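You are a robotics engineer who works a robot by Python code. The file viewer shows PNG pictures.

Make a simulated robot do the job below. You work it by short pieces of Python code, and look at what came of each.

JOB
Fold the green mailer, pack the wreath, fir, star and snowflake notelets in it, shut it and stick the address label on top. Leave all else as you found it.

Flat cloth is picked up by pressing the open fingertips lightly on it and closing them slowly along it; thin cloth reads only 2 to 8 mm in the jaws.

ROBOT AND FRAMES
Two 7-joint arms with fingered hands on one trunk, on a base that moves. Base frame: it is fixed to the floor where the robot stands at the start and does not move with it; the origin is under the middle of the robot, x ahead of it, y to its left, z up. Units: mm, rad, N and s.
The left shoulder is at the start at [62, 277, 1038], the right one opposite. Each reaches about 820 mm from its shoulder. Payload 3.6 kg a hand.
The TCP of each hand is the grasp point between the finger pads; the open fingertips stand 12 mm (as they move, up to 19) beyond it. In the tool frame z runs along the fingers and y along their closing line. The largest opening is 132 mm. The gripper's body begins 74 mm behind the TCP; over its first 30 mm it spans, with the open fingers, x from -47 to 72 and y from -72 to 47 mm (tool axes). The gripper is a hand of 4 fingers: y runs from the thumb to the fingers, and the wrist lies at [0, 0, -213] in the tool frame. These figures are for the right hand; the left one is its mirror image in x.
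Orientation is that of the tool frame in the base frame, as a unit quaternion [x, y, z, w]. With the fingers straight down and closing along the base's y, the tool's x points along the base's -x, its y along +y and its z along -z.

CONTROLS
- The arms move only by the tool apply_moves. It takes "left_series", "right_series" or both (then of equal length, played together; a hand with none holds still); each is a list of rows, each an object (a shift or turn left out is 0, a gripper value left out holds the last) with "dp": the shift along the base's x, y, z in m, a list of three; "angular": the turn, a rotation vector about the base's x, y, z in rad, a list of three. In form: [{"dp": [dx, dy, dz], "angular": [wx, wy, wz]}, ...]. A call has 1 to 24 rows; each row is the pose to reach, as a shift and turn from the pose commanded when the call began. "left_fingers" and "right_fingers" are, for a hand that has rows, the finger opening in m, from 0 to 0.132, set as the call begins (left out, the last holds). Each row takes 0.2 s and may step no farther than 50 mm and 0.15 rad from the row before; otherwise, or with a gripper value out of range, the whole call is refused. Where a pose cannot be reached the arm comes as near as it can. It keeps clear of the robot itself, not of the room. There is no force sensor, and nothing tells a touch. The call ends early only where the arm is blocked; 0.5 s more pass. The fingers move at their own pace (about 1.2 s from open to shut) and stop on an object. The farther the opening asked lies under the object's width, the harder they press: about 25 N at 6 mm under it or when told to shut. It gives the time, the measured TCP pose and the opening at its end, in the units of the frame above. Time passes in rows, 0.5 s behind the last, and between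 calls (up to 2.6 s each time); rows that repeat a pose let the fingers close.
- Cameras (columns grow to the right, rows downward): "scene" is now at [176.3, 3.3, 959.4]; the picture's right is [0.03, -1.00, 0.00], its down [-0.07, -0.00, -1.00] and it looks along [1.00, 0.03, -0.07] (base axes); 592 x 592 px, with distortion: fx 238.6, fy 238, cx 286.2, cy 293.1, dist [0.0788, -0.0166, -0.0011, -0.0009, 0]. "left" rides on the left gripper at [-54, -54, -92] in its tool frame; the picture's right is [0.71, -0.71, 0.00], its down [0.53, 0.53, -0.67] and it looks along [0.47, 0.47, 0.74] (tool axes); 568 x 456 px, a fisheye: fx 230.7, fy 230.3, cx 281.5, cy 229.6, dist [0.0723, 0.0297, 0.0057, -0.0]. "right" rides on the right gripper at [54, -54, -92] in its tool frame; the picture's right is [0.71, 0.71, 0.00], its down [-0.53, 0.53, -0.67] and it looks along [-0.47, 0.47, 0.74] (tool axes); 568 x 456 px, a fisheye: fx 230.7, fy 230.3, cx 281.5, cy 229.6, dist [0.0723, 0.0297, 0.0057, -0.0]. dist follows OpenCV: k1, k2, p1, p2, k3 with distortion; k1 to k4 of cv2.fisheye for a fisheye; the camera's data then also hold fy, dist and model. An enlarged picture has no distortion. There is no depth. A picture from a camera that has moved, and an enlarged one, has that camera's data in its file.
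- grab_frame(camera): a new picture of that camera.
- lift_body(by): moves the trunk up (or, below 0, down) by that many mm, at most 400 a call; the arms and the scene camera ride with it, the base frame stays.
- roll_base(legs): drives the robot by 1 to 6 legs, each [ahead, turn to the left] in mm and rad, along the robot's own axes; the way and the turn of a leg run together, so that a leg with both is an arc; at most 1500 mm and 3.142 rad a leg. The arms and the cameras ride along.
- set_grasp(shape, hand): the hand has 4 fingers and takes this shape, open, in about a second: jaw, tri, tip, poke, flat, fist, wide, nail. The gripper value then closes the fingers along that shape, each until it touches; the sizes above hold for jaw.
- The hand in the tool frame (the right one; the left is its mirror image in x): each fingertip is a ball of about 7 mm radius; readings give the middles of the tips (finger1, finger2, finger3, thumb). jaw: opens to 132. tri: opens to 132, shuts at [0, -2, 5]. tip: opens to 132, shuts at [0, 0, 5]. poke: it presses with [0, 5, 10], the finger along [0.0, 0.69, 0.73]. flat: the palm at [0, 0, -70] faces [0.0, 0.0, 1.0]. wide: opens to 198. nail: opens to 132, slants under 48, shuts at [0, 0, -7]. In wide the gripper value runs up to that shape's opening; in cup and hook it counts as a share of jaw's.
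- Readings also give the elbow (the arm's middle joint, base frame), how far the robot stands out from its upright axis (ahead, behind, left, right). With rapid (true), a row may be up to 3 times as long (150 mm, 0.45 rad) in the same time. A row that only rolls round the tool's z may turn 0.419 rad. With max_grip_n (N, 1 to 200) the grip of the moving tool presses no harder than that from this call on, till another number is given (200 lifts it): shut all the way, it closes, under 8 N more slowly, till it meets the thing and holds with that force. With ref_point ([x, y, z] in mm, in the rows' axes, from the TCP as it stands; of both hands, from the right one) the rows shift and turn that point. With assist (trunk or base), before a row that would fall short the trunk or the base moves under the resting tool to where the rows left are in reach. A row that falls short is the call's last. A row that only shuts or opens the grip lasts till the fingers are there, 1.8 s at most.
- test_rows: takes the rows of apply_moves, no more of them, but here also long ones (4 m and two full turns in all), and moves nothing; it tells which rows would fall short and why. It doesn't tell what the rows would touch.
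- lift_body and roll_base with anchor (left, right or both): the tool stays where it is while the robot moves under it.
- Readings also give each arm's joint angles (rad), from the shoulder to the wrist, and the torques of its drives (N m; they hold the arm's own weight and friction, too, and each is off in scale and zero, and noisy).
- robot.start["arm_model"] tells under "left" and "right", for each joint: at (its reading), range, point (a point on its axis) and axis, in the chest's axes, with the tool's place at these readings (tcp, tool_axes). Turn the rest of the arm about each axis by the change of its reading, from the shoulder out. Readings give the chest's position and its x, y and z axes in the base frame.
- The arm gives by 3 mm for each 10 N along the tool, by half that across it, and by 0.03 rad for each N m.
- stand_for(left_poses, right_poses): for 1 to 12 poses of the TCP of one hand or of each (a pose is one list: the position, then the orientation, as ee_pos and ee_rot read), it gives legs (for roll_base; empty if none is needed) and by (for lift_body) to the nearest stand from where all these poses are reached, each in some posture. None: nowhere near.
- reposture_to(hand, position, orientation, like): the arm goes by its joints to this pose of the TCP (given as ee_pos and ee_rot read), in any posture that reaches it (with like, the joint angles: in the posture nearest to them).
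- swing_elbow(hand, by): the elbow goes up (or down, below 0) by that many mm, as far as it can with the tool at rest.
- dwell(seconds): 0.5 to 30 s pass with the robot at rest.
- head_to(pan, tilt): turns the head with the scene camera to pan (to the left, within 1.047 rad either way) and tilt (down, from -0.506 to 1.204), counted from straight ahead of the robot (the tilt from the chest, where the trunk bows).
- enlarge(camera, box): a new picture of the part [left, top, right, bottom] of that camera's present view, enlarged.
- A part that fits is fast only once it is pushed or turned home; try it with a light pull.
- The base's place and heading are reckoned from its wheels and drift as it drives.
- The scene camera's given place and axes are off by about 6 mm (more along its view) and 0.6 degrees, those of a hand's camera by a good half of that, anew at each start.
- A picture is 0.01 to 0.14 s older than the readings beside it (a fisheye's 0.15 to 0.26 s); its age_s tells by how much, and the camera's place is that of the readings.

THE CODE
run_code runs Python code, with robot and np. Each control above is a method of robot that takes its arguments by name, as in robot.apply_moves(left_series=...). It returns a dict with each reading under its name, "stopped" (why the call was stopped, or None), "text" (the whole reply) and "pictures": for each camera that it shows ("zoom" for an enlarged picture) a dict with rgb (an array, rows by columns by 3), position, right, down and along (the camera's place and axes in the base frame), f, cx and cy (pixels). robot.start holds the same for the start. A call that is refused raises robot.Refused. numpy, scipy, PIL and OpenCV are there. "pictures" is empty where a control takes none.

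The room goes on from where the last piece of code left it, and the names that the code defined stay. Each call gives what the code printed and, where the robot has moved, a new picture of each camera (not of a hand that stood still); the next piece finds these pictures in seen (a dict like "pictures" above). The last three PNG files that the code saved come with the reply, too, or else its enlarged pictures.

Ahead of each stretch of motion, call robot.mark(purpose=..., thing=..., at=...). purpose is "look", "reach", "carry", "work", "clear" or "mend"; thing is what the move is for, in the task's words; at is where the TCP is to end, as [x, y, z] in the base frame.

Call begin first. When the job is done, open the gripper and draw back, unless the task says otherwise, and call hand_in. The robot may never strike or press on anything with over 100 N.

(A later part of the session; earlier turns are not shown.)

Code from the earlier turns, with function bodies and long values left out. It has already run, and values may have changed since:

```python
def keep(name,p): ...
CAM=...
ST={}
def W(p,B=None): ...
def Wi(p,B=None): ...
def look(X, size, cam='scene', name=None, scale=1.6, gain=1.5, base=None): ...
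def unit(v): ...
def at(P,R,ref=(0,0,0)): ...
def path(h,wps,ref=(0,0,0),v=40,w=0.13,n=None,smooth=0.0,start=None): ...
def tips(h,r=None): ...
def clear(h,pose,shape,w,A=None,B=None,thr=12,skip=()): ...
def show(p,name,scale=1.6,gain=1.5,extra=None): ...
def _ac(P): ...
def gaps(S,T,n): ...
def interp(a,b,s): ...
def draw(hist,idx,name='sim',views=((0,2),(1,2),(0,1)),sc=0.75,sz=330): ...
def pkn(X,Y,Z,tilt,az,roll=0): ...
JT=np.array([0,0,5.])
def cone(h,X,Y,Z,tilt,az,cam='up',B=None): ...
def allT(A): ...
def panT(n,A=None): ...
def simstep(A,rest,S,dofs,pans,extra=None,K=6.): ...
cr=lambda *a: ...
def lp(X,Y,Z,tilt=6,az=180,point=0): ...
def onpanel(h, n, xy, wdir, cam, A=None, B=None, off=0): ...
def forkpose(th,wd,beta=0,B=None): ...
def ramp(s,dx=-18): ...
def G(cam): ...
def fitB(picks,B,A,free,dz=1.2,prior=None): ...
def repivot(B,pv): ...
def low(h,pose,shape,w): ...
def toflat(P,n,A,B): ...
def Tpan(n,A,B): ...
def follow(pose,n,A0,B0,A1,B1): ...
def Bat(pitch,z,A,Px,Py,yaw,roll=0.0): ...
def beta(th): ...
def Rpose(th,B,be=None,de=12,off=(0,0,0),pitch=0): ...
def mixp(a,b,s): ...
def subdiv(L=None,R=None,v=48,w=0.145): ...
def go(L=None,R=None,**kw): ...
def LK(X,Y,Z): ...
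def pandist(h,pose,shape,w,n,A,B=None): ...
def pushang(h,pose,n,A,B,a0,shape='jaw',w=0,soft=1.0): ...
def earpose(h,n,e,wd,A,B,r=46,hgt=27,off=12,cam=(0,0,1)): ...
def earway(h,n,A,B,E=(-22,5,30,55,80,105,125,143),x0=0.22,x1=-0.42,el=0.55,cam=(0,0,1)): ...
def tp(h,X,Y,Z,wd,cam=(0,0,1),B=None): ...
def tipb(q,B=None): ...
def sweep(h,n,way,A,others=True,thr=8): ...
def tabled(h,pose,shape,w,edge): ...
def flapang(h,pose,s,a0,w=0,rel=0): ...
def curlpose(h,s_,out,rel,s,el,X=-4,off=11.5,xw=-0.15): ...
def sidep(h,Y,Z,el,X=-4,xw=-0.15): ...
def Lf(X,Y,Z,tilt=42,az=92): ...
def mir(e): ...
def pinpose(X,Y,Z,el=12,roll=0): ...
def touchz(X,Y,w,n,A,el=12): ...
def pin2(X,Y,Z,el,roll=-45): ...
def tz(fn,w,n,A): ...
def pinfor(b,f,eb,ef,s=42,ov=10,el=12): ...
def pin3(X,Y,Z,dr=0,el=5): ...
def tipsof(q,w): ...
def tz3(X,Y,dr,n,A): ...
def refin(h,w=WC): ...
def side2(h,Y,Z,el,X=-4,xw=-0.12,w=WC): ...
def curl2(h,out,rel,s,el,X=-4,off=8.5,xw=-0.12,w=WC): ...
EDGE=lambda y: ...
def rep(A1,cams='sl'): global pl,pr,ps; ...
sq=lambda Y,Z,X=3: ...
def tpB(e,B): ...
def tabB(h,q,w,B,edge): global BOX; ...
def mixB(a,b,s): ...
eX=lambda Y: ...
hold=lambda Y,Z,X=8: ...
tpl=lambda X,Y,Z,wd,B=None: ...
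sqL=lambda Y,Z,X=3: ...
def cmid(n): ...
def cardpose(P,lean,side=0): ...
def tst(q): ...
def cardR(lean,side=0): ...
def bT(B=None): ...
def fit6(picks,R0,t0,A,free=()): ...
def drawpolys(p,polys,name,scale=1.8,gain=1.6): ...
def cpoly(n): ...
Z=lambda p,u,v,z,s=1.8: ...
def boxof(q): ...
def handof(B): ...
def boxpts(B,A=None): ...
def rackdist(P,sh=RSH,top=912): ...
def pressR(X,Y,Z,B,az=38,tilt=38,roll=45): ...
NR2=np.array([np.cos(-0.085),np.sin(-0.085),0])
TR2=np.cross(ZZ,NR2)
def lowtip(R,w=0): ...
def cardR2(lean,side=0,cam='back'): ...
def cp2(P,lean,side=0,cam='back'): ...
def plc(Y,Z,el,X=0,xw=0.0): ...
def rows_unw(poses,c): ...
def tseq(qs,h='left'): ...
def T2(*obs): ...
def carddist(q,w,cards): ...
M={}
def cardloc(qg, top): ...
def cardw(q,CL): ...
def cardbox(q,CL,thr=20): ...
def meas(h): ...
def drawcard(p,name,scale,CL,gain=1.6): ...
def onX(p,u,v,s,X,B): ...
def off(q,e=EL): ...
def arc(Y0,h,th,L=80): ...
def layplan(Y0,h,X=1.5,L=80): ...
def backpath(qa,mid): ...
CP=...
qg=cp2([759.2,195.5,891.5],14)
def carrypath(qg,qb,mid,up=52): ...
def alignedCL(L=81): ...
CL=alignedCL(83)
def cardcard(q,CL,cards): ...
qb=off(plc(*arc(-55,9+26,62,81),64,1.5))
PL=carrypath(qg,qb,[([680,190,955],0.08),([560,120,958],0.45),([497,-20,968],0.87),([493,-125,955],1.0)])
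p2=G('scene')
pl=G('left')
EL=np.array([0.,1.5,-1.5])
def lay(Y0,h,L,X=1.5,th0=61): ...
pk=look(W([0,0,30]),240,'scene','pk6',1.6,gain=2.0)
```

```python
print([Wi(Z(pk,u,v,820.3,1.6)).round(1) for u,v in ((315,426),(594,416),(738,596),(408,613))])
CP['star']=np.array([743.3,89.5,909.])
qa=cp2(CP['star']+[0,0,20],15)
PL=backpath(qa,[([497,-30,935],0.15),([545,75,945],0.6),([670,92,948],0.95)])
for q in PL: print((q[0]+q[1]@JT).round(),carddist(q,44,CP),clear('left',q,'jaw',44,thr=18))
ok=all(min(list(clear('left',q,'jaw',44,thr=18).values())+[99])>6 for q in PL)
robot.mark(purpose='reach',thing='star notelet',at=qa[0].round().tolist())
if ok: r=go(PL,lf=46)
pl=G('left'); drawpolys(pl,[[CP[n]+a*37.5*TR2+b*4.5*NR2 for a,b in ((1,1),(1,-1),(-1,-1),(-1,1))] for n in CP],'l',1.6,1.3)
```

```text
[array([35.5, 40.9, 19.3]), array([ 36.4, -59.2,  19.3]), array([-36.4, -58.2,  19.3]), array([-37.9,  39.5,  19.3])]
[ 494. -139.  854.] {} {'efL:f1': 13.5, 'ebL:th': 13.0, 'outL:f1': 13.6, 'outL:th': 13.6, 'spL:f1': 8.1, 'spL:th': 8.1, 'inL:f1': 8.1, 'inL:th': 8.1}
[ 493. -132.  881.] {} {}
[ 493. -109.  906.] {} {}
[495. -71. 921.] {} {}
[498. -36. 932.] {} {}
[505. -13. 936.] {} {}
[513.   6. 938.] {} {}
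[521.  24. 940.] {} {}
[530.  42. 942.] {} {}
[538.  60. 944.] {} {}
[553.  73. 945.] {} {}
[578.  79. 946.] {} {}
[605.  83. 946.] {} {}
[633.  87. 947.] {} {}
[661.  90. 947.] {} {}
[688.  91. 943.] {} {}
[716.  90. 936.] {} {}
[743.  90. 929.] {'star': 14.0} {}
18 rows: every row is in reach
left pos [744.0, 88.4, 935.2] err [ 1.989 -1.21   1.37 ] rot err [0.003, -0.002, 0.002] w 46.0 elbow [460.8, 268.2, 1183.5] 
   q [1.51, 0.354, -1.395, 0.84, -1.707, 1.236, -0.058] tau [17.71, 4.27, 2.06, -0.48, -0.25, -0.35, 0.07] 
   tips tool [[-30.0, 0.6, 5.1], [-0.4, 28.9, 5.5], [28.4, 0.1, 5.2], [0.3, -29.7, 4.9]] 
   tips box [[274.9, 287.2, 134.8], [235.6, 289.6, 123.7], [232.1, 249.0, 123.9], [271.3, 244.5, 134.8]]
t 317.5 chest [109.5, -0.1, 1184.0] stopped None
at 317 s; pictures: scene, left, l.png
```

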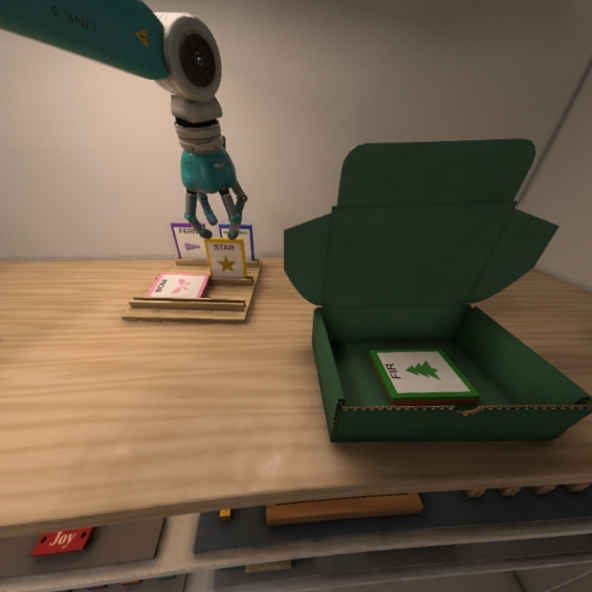

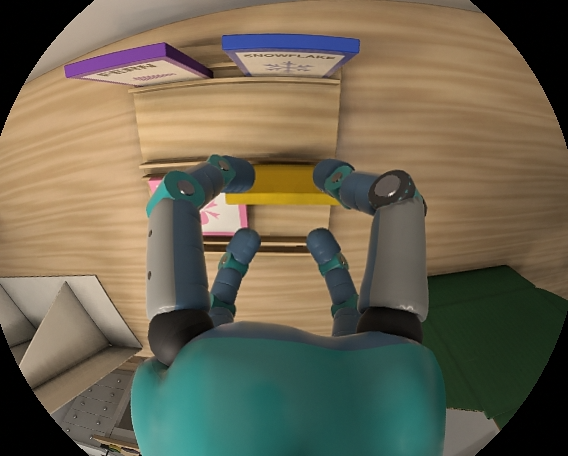

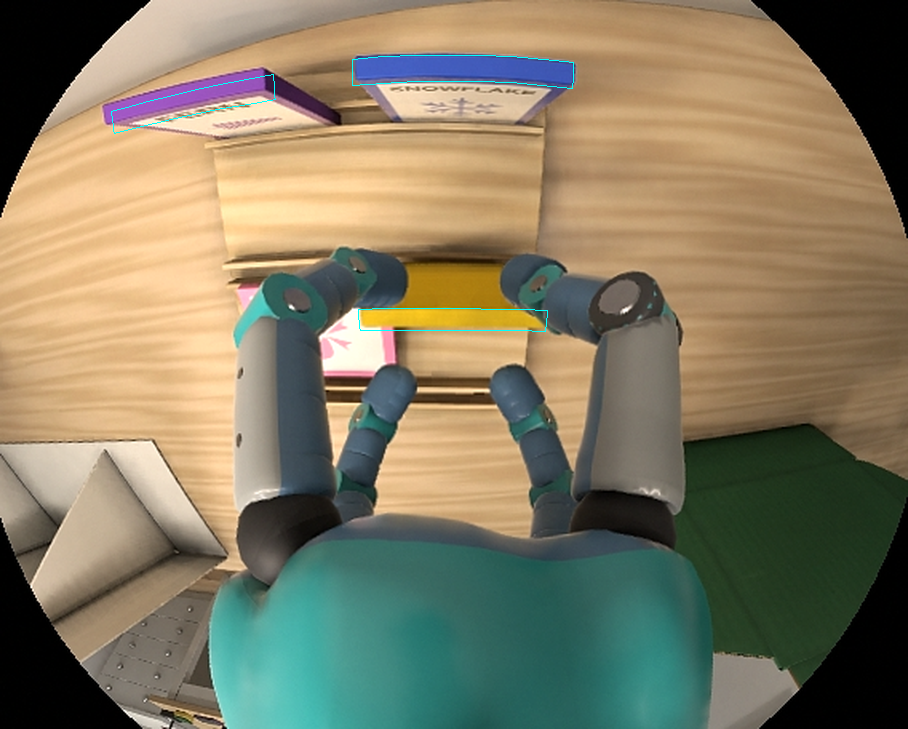

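```python
qg=cp2([742.6,90,893],15)
robot.mark(purpose='reach',thing='star notelet',at=qg[0].round().tolist())
r=go(path('left',[qg+(12,)],smooth=0.3),quiet=True)
r=go([qg],lf=0,max_grip_n=6,quiet=True); print(r['left_width'],tips('left').round(1))
CP.pop('star'); CL=alignedCL(81)
qb=off(plc(*arc(-52,18+22,62,80),64,1.5))
PL=carrypath(qg,qb,[([660,92,955],0.1),([550,78,958],0.5),([497,-25,968],0.88),([493,-125,957],1.0)])
bad=0
for q in PL:
    a,b,c=cardcard(q,CL,CP),cardbox(q,CL),clear('left',q,'jaw',16,thr=20); print((q[0]+q[1]@JT).round(),cardw(q,CL)[:,2].min().round(),a,b,c); bad+=min(list(a.values())+list(b.values())+list(c.values())+[99])<10
if 8<r['left_width']<22 and not bad:
    robot.mark(purpose='carry',thing='star notelet',at=qb[0].round().tolist())
    r=go(PL)
p2=G('scene'); pl=G('left'); drawcard(p2,'s',1.8,CL); drawcard(pl,'l',1.6,CL)
```

```text
4 rows: every row is in reach
1 rows: every row is in reach
11.7 [[752.6  98.4 897.5]
 [733.7 100.4 892.2]
 [732.   80.1 892.4]
 [750.3  79.  897.9]]
[743.  90. 903.] 823.0 {} {} {}
[743.  90. 915.] 836.0 {} {} {}
[737.  90. 933.] 854.0 {} {} {}
[714.  91. 947.] 866.0 {} {} {}
[676.  91. 953.] 871.0 {} {} {}
[647.  90. 955.] 872.0 {} {} {}
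[625.  88. 956.] 871.0 {} {} {}
[604.  85. 956.] 871.0 {} {} {}
[583.  82. 957.] 871.0 {} {} {}
[563.  79. 958.] 872.0 {} {} {}
[546.  68. 959.] 873.0 {} {} {}
[535.  48. 961.] 876.0 {} {} {}
[524.  28. 963.] 879.0 {} {'dL': 19.3} {}
[513.   7. 965.] 882.0 {} {'dL': 18.2} {}
[503. -15. 966.] 886.0 {} {} {}
[497. -46. 965.] 887.0 {} {'outL': 18.8, 'spL': 18.8, 'inL': 19.3} {}
[495. -86. 961.] 885.0 {} {} {}
[ 493. -123.  954.] 879.0 {} {} {}
[ 493. -150.  941.] 867.0 {} {} {}
[ 493. -173.  927.] 852.0 {} {} {}
[ 494. -195.  913.] 838.0 {} {} {}
21 rows: every row is in reach
left pos [493.0, -192.3, 918.1] err [-0.7    0.924  1.058] rot err [0.004, 0.001, 0.002] w 10.2 elbow [437.8, 184.1, 1132.4] 
   q [1.429, 0.033, -1.295, 1.26, -1.749, 1.075, 2.255] tau [13.81, 2.35, 3.33, 0.72, -0.13, -0.5, 0.06] 
   tips tool [[-11.3, -0.1, 5.3], [0.7, 13.3, 4.2], [13.2, 0.4, 5.3], [-0.3, -11.4, 4.6]] 
   tips box [[-7.1, -8.4, 108.8], [-8.1, -24.1, 117.6], [9.9, -24.2, 116.5], [8.6, -7.8, 109.4]]
t 325.1 chest [109.5, -0.1, 1184.0] stopped None
at 325 s; pictures: scene, left, s.png, l.png
```

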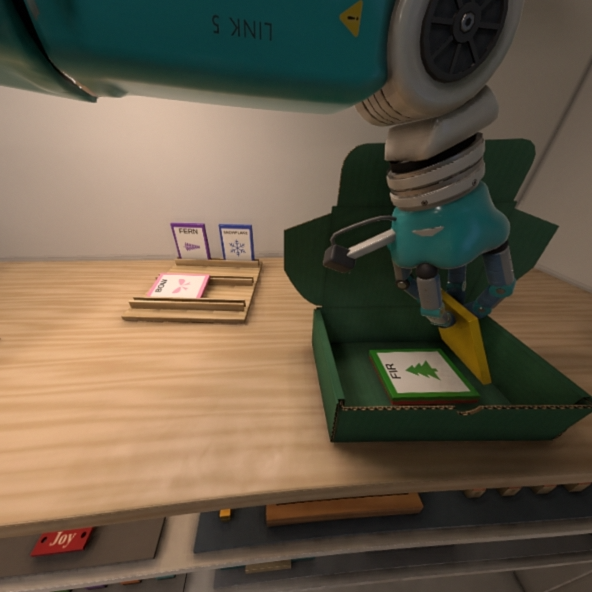

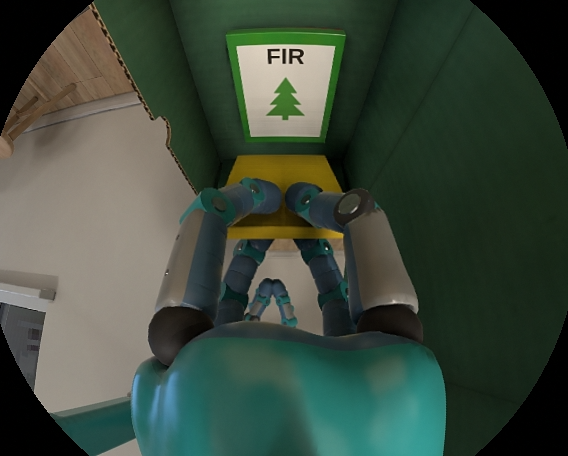

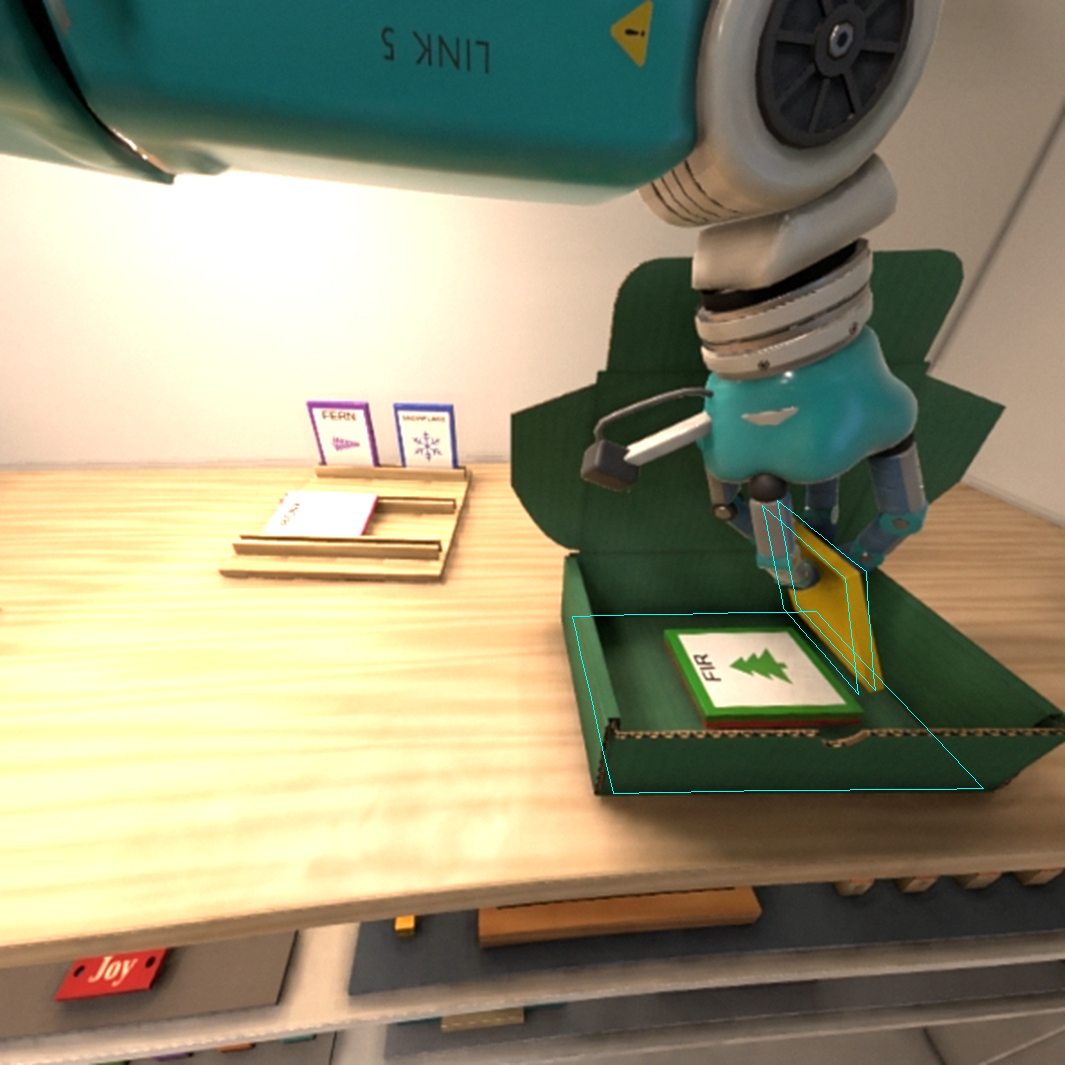

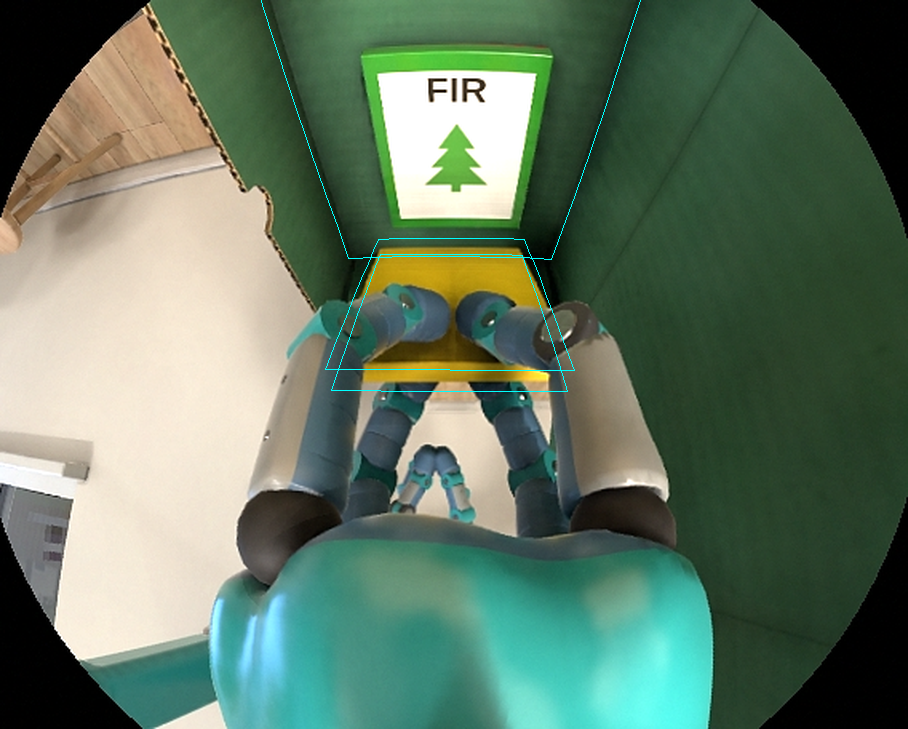

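```python
EL=np.array([0.5,0.,-1.2])
robot.mark(purpose='carry',thing='star notelet',at=plc(-52+90,44,65)[0].round().tolist())
r=lay(-52,18,83,X=0.5,th0=60)
G('scene'); pk=look(W([0,0,30]),240,'scene','pk6',1.6,gain=2.0)
```

```text
[{}, {}, {}] [{}, {}, {}, {'spL:f1': 8.8, 'spL:th': 8.8, 'inL:f1': 8.7, 'inL:th': 8.7}]
5 rows: every row is in reach
err [1.8 0.4 3.1]
2 rows: every row is in reach
42.4
5 rows: every row is in reach
left pos [493.2, -138.5, 850.2] err [-0.     0.387  1.868] rot err [0.002, -0.001, -0.0] w 42.4 elbow [444.9, 231.6, 1098.2] 
   q [1.306, 0.155, -1.407, 1.388, -1.822, 0.983, 2.26] tau [14.56, 0.99, 3.44, 0.54, 0.05, -0.27, -0.02] 
   tips tool [[-27.9, 0.1, 4.8], [0.2, 28.3, 4.8], [27.2, 0.5, 4.5], [-0.4, -28.1, 4.7]] 
   tips box [[-18.8, 56.3, 36.5], [-18.9, 20.2, 53.3], [19.9, 20.8, 53.4], [20.6, 56.8, 36.5]]
t 329.4 chest [110.4, 0.6, 1181.9] stopped None
at 329 s; pictures: scene, left, pk6.png
```

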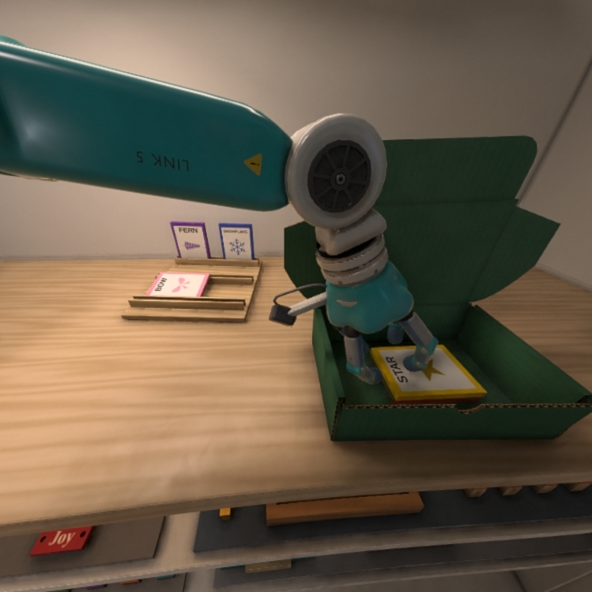

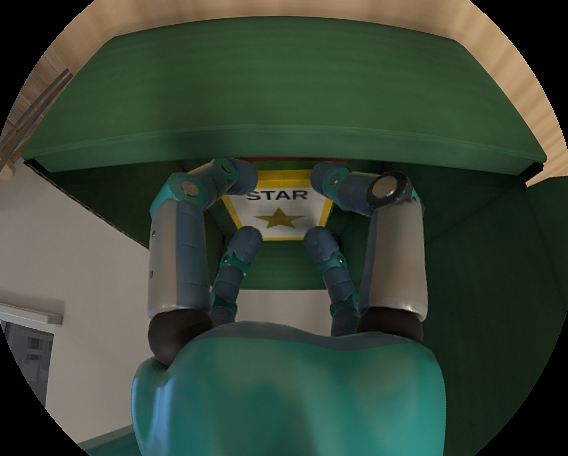

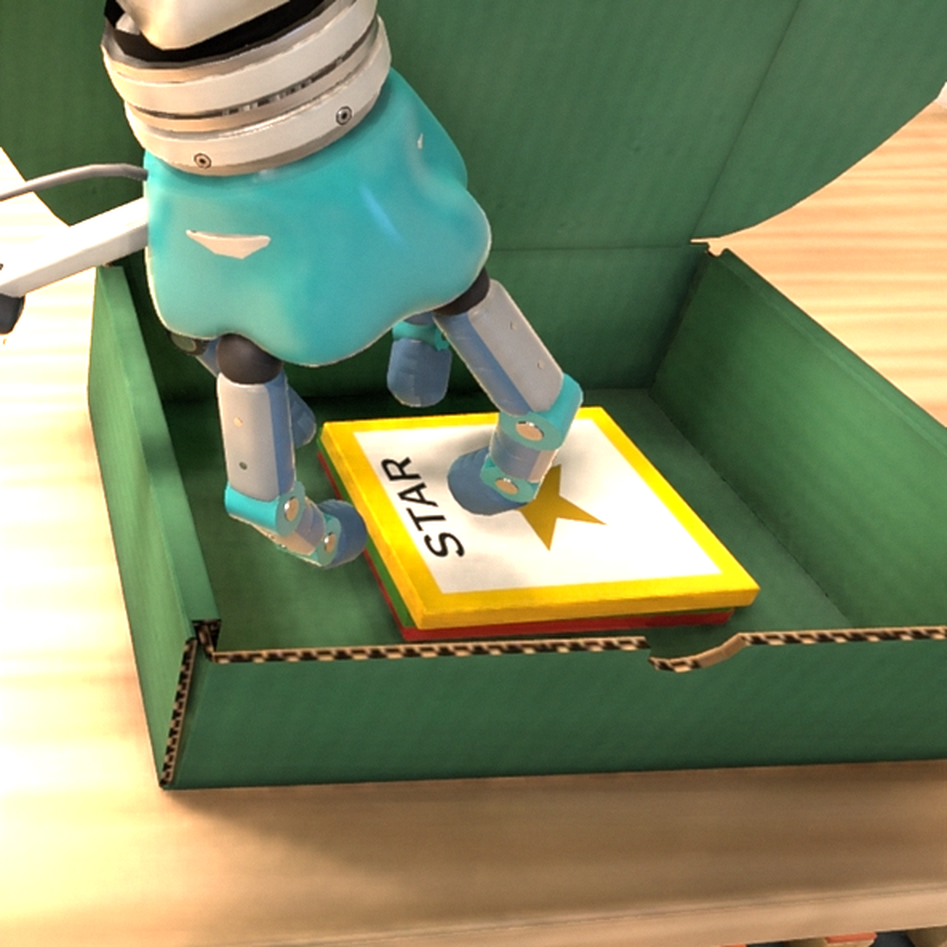

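```python
print([Wi(Z(pk,u,v,829.3,1.6)).round(1) for u,v in ((323,422),(603,407),(759,588),(425,615))])
Ps=CP['snowflake']; print(Ps)
for ln in (28,30,32,34,36,38):
  for sd in (0,10):
    qg=cp2(Ps-[0,0,17],ln,sd); qa=cp2(Ps+[0,0,24],ln,sd); q0=ST['cmd_left'][:2]
    print(ln,sd,round(np.linalg.norm(qg[0]-213*qg[1][:,2]-[151,276,1210])),tseq([at([497,-30,935],mixp(q0,qa,0.15)[1],JT),at([545,75,945],mixp(q0,qa,0.6)[1],JT),qa,qg])[:110])
```

```text
[array([28.8, 43. , 28.3]), array([ 32.1, -56.1,  28.3]), array([-40. , -57.6,  28.3]), array([-44.4,  40.3,  28.3])]
[833.803  78.732 909.086]
28 0 623 left hand would fall short: row 3, 4 (row 3: the arm is stretched; short by 18.0 mm and 0.052 rad; the last po
28 10 617 left hand would fall short: row 3, 4 (row 3: the arm is stretched; short by 9.0 mm and 0.017 rad; the last pos
30 0 618 left hand would fall short: row 3, 4 (row 3: the arm is stretched; short by 10.0 mm and 0.017 rad; the last po
30 10 612 left hand would fall short: row 4 (row 4: the arm is stretched; short by 39.0 mm and 0.0 rad; the last pose is
32 0 612 left hand would fall short: row 4 (row 4: the arm is stretched; short by 30.0 mm and 0.0 rad; the last pose is
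32 10 607 every row is in reach
34 0 607 every row is in reach
34 10 602 every row is in reach
36 0 602 every row is in reach
36 10 597 every row is in reach
38 0 598 every row is in reach
38 10 592 every row is in reach
at 329 s; pictures: scene
```

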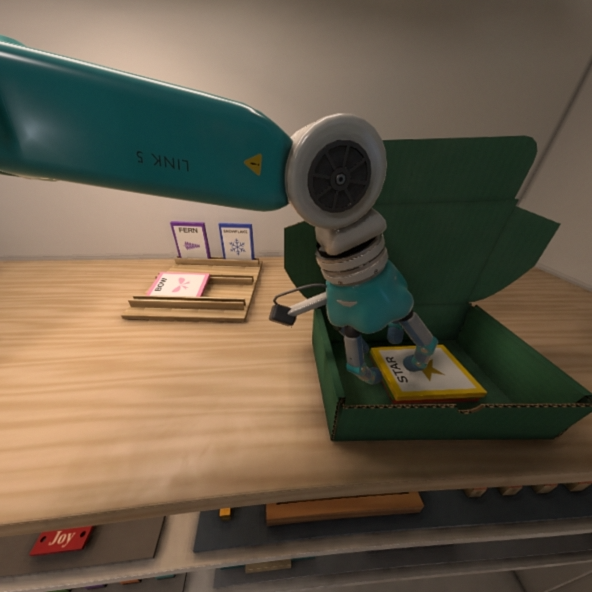

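```python
CP['fern']=CP['fern']+[3,2,0]
qa=cp2(Ps+[0,0,24],35)
PL=backpath(qa,[([497,-30,935],0.15),([545,75,945],0.55),([700,88,948],0.95)])
for q in PL: print((q[0]+q[1]@JT).round(),carddist(q,44,CP),clear('left',q,'jaw',44,thr=18))
ok=all(min(list(clear('left',q,'jaw',44,thr=18).values())+[99])>6 for q in PL)
robot.mark(purpose='reach',thing='snowflake notelet',at=qa[0].round().tolist())
if ok: r=go(PL,lf=46)
pl=G('left'); drawpolys(pl,[[CP[n]+a*37.5*TR2+b*4.5*NR2 for a,b in ((1,1),(1,-1),(-1,-1),(-1,1))] for n in CP],'l',1.6,1.3); keep('snow_l',robot.grab_frame(camera='left')['pictures']['left']); CAM['snow_l']='left'
```

```text
[ 493. -139.  864.] {} {'spL:f1': 14.5, 'spL:th': 14.5, 'inL:f1': 14.5, 'inL:th': 14.5}
[ 493. -128.  890.] {} {}
[494. -98. 911.] {} {}
[496. -59. 925.] {} {}
[501. -26. 934.] {} {}
[509.  -4. 937.] {} {}
[518.  16. 939.] {} {}
[527.  35. 941.] {} {}
[536.  55. 943.] {} {}
[549.  71. 945.] {} {}
[573.  77. 945.] {} {}
[602.  80. 946.] {} {}
[631.  82. 947.] {} {}
[660.  85. 947.] {} {}
[689.  87. 947.] {} {}
[718.  87. 946.] {} {}
[747.  85. 943.] {} {}
[776.  83. 940.] {} {}
[805.  81. 936.] {} {}
[834.  79. 933.] {'snowflake': 10.1} {}
20 rows: every row is in reach
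left pos [831.4, 78.9, 938.8] err [ 0.455 -0.075  1.618] rot err [-0.007, 0.006, 0.001] w 45.8 elbow [453.8, 217.6, 1168.1] 
   q [1.525, 0.182, -1.51, 0.471, -1.758, 0.859, -0.14] tau [18.17, 5.05, 0.52, -1.42, -0.3, -0.51, 0.04] 
   tips tool [[-29.5, -0.1, 4.5], [0.4, 29.5, 4.7], [29.8, 0.2, 5.8], [-0.6, -29.8, 5.1]] 
   tips box [[360.6, 277.0, 145.9], [326.3, 279.5, 121.7], [323.3, 238.1, 121.1], [358.0, 235.7, 146.0]]
t 333.8 chest [109.4, -1.7, 1181.2] stopped None
at 334 s; pictures: scene, left, l.png
```

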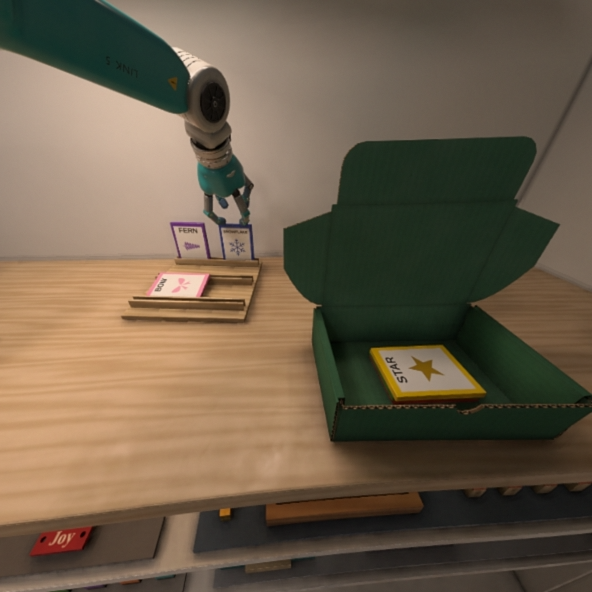

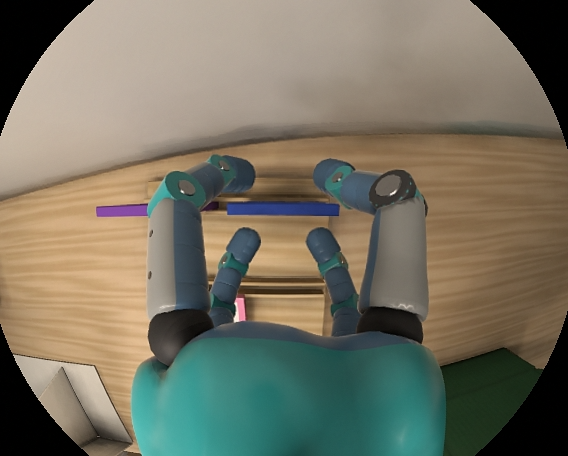

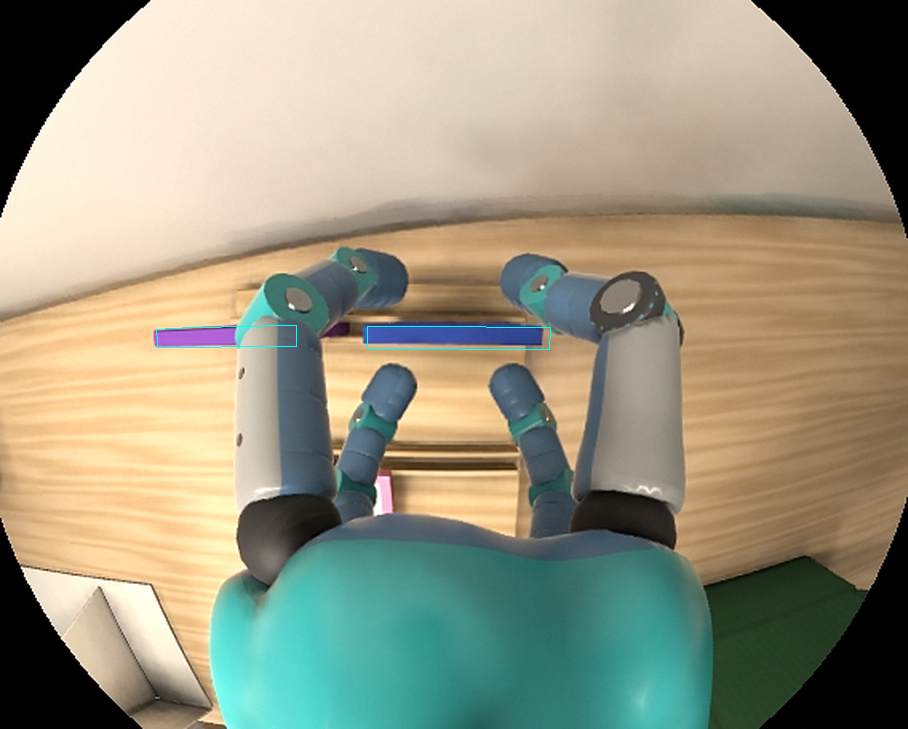

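```python
qg=cp2([833.6,80.5,890.5],35)
robot.mark(purpose='reach',thing='snowflake notelet',at=qg[0].round().tolist())
r=go(path('left',[qg+(11,)],smooth=0.3),quiet=True)
r=go([qg],lf=0,max_grip_n=5); print(r['left_width'],tips('left').round(1))
pl=G('left'); show(pl,'l',1.6,gain=1.3); G('scene'); pk=look([830,80,890],110,'scene','rk4',1.5,gain=1.3)
```

```text
4 rows: every row is in reach
1 rows: every row is in reach
left pos [829.4, 81.4, 895.0] err [-1.342  0.657  0.404] rot err [-0.006, 0.003, 0.006] w 24.8 elbow [436.6, 183.8, 1134.5] 
   q [1.459, 0.044, -1.484, 0.22, -1.723, 0.782, -0.283] tau [18.07, 3.95, -0.39, -2.04, -0.35, -0.77, -0.04] 
   tips tool [[-17.5, 0.3, 5.9], [0.3, 18.4, 5.9], [18.8, -0.5, 4.5], [-0.1, -22.2, 5.2]] 
   tips box [[351.5, 271.9, 96.0], [330.7, 273.7, 81.5], [328.1, 247.4, 83.0], [351.8, 243.6, 98.8]]
t 336.5 chest [109.0, -1.8, 1181.2] stopped None
24.8 [[843.7  92.9 897. ]
 [822.9  94.7 882.5]
 [820.3  68.4 884. ]
 [844.   64.6 899.8]]
at 337 s; pictures: scene, left, l.png, rk4.png
```

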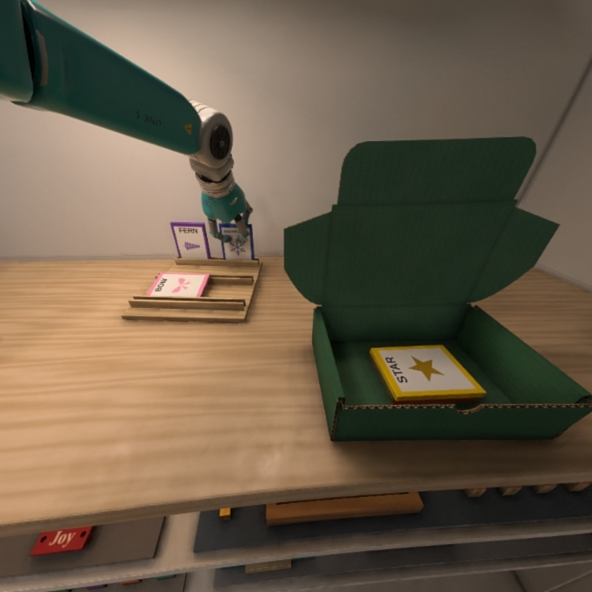

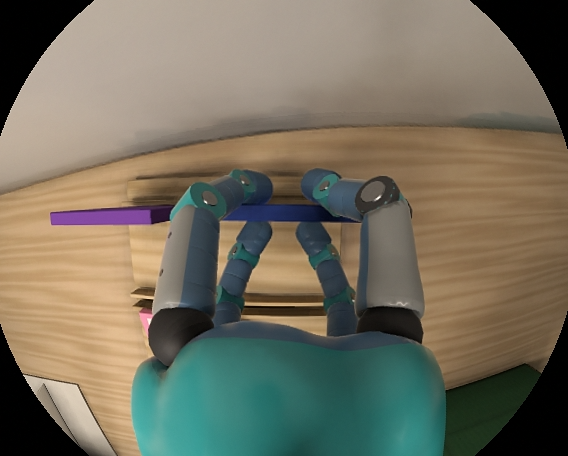

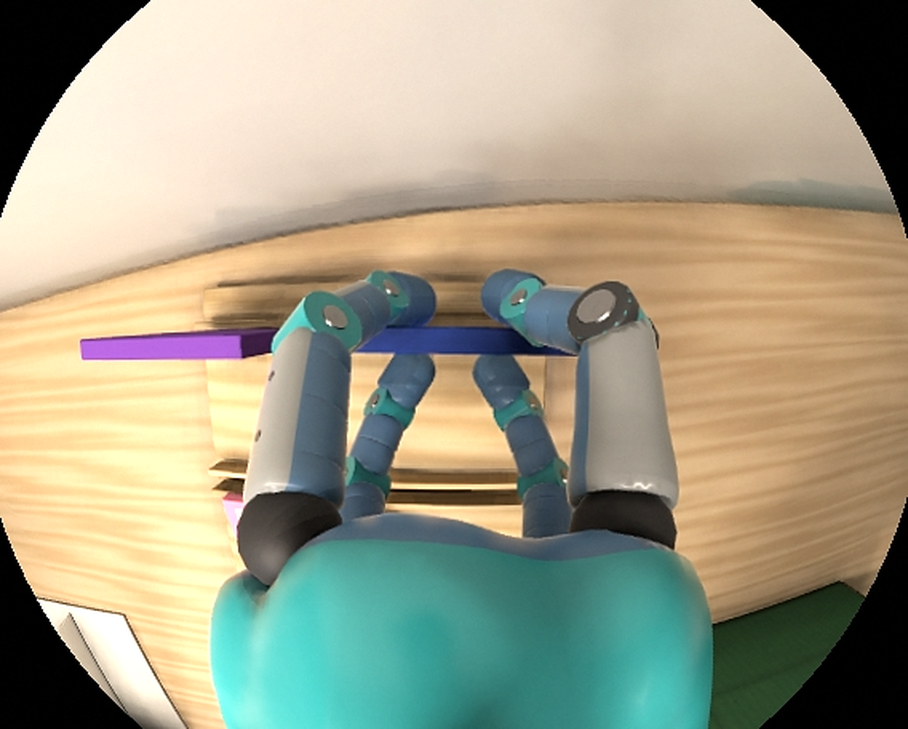

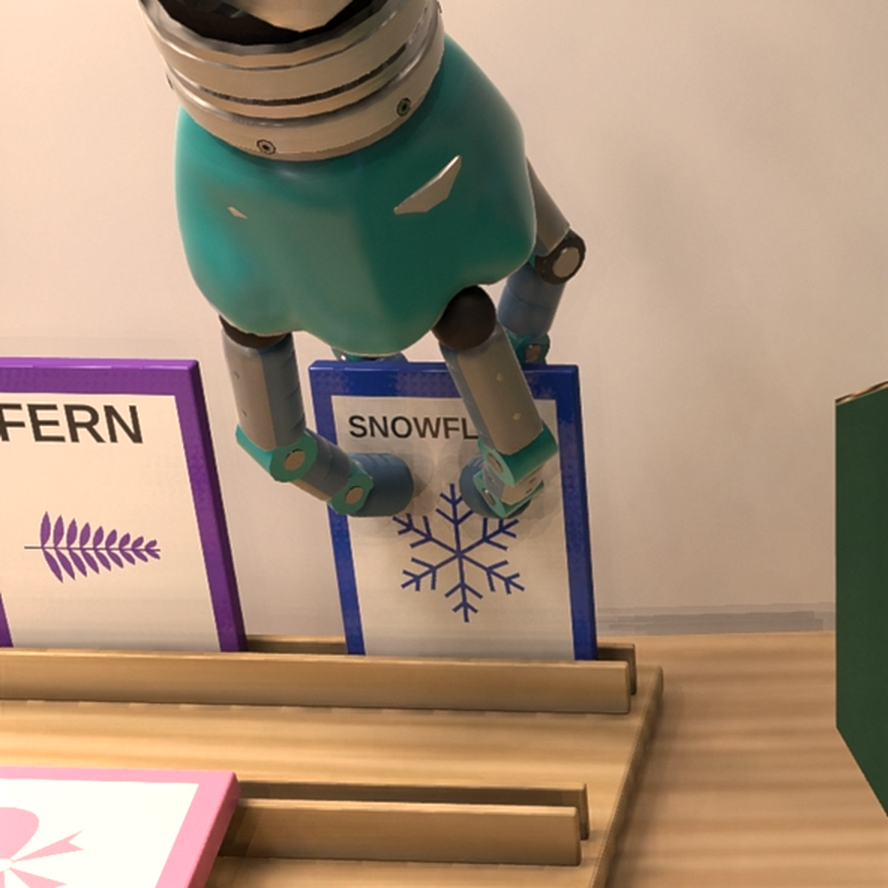

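```python
P0=np.array([833.6,80.5,890.5])
wp=[cp2(P0+dx*NR2+[0,0,dz],ln)+(v,) for dx,dz,ln,v in ((-2,3,35,3),(-8,8,34,5),(-14,11,32.5,4),(-19,12.5,31.5,4),(-26,14,30,5),(-36,20,28,8),(-50,42,26,16))]
PL=path('left',wp,smooth=0.3)
robot.mark(purpose='carry',thing='snowflake notelet',at=PL[-1][0].round().tolist())
r=go(PL,lf=0,max_grip_n=7); CP.pop('snowflake'); CL=alignedCL(80)
pl=G('left'); drawcard(pl,'l',1.6,CL,1.3); G('scene'); pk=look([800,90,890],130,'scene','rk4',1.5,gain=1.3); drawcard(pk,'a',1.5,CL,1.3)
```

```text
11 rows: every row is in reach
left pos [782.7, 85.9, 937.6] err [1.103 0.969 0.606] rot err [-0.004, -0.003, 0.003] w 22.1 elbow [463.7, 264.2, 1182.7] 
   q [1.552, 0.346, -1.539, 0.817, -1.726, 1.012, 0.01] tau [17.92, 4.04, 2.36, -1.93, -0.19, -0.35, -0.03] 
   tips tool [[-12.9, -0.4, 4.5], [-0.1, 13.1, 3.1], [12.5, 0.2, 2.7], [-1.2, -15.3, 3.5]] 
   tips box [[301.6, 272.9, 136.7], [284.4, 274.7, 129.7], [282.9, 256.8, 130.2], [301.7, 254.0, 138.7]]
t 339.4 chest [109.6, -1.8, 1181.1] stopped None
at 339 s; pictures: scene, left, l.png, rk4.png, a.png
```

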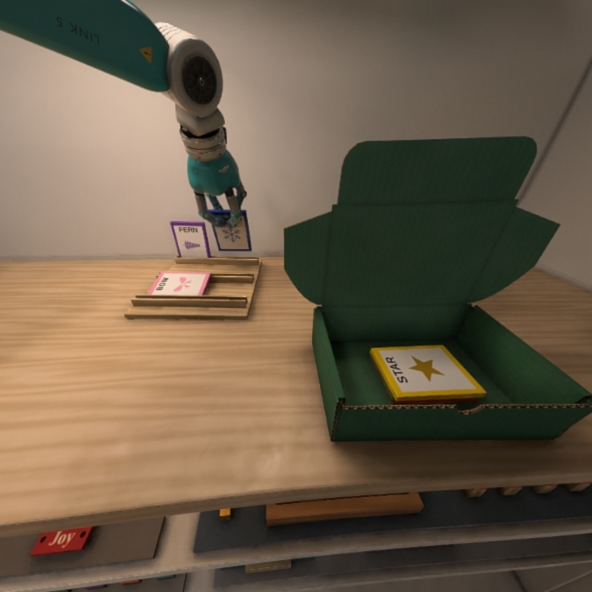

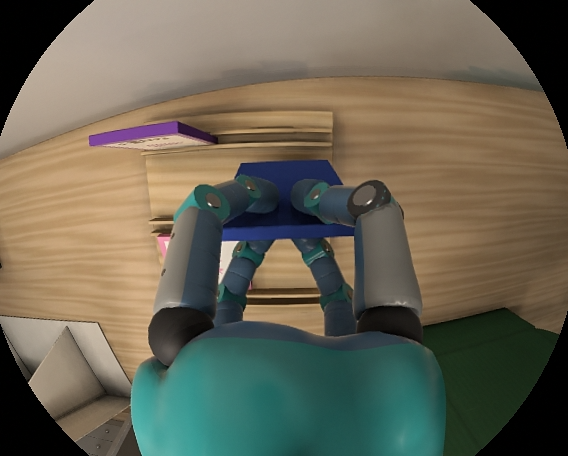

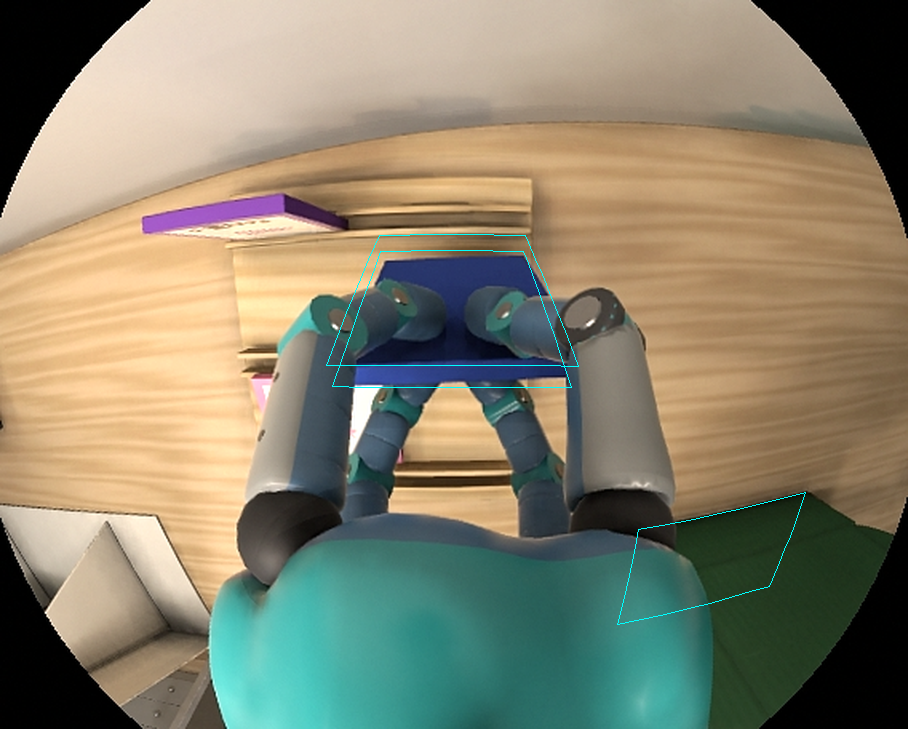

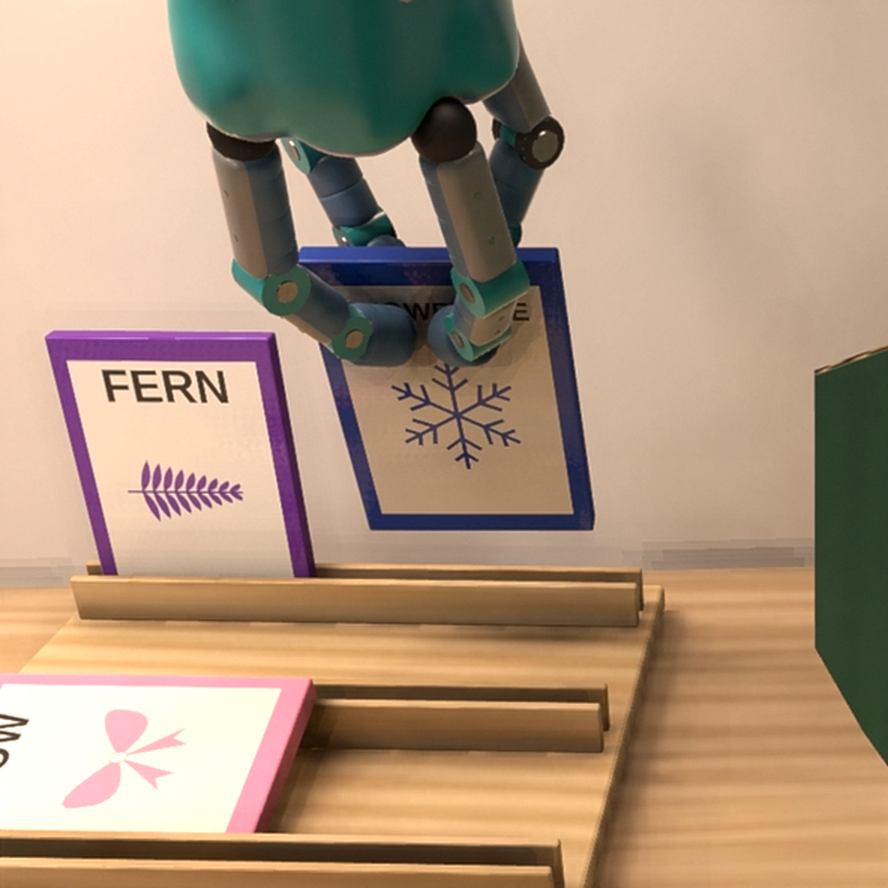

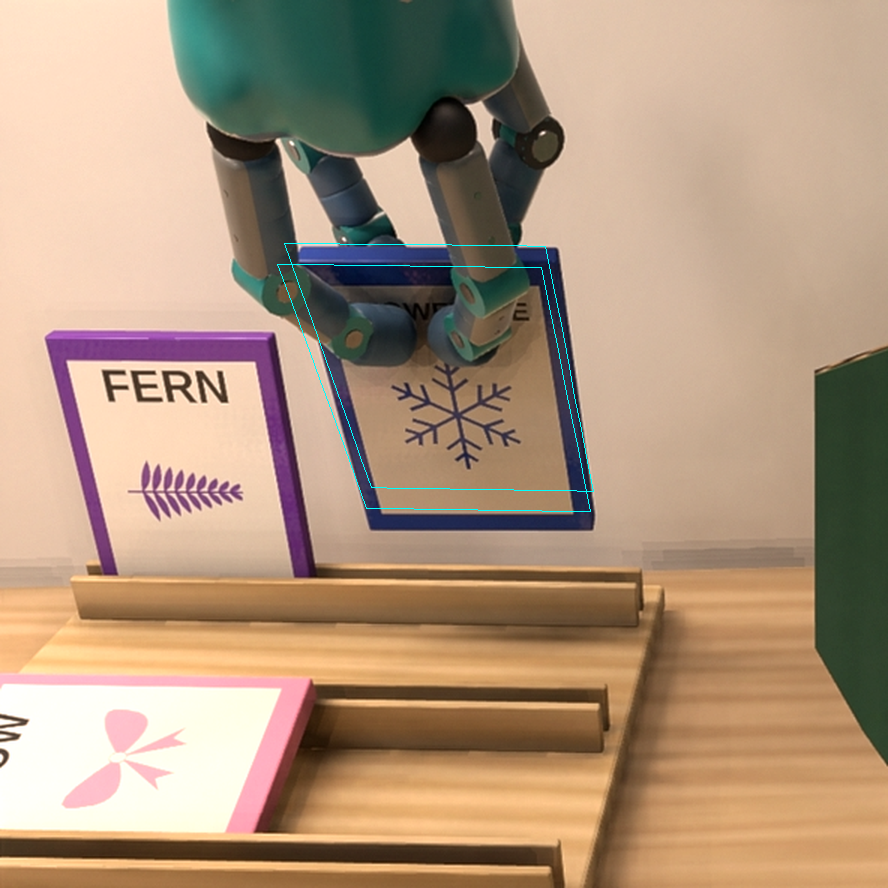

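```python
q0=ST['cmd_left'][:2]; CL=alignedCL(82)
qb=off(plc(*arc(-50,27+22,60,81),64,-1),EL)
w=[at(Pm,mixp(q0,qb,s)[1],JT) for Pm,s in (([670,92,955],0.12),([550,80,958],0.5),([497,-25,968],0.88),([493,-125,960],1.0))]
PL=path('left',w+[qb+(28,)],v=44,w=0.14,smooth=0.6)
bad=0
for q in PL:
    a,b,c=cardcard(q,CL,CP),cardbox(q,CL),clear('left',q,'jaw',16,thr=20); print((q[0]+q[1]@JT).round(),cardw(q,CL)[:,2].min().round(),a,b,c); bad+=min(list(a.values())+list(b.values())+list(c.values())+[99])<10
if not bad:
    robot.mark(purpose='carry',thing='snowflake notelet',at=qb[0].round().tolist())
    r=go(PL)
p2=G('scene'); pl=G('left'); drawcard(p2,'s',1.8,CL); drawcard(pl,'l',1.6,CL)
```

```text
[741.  87. 941.] 863.0 {} {} {}
[700.  90. 949.] 869.0 {} {} {}
[665.  91. 954.] 872.0 {} {} {}
[639.  89. 956.] 871.0 {} {} {}
[615.  87. 956.] 870.0 {} {} {}
[592.  84. 957.] 870.0 {} {} {}
[569.  81. 958.] 870.0 {} {} {}
[550.  73. 959.] 871.0 {} {} {}
[537.  55. 960.] 873.0 {} {} {}
[527.  34. 962.] 875.0 {} {} {}
[516.  13. 964.] 879.0 {} {'dL': 16.9} {}
[506.  -8. 966.] 883.0 {} {} {}
[498. -35. 967.] 886.0 {} {} {}
[495. -74. 964.] 885.0 {} {} {}
[ 494. -114.  959.] 883.0 {} {} {}
[ 493. -144.  949.] 873.0 {} {} {}
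[ 492. -168.  936.] 860.0 {} {} {}
[ 492. -192.  922.] 847.0 {} {} {}
18 rows: every row is in reach
left pos [491.4, -189.2, 928.7] err [-0.3    1.005  1.708] rot err [0.005, 0.003, 0.002] w 22.5 elbow [443.4, 188.3, 1161.0] 
   q [1.538, 0.079, -1.393, 1.306, -1.623, 0.991, 2.292] tau [14.69, 2.36, 3.79, -0.53, -0.08, -0.52, -0.01] 
   tips tool [[-12.9, -0.4, 4.5], [-0.1, 13.1, 3.1], [13.0, -0.6, 3.6], [1.0, -13.9, 2.7]] 
   tips box [[-9.7, -3.7, 119.6], [-10.1, -19.8, 128.9], [8.8, -19.6, 128.2], [9.7, -3.1, 121.3]]
t 343.5 chest [108.9, 0.4, 1181.3] stopped None
at 343 s; pictures: scene, left, s.png, l.png
```

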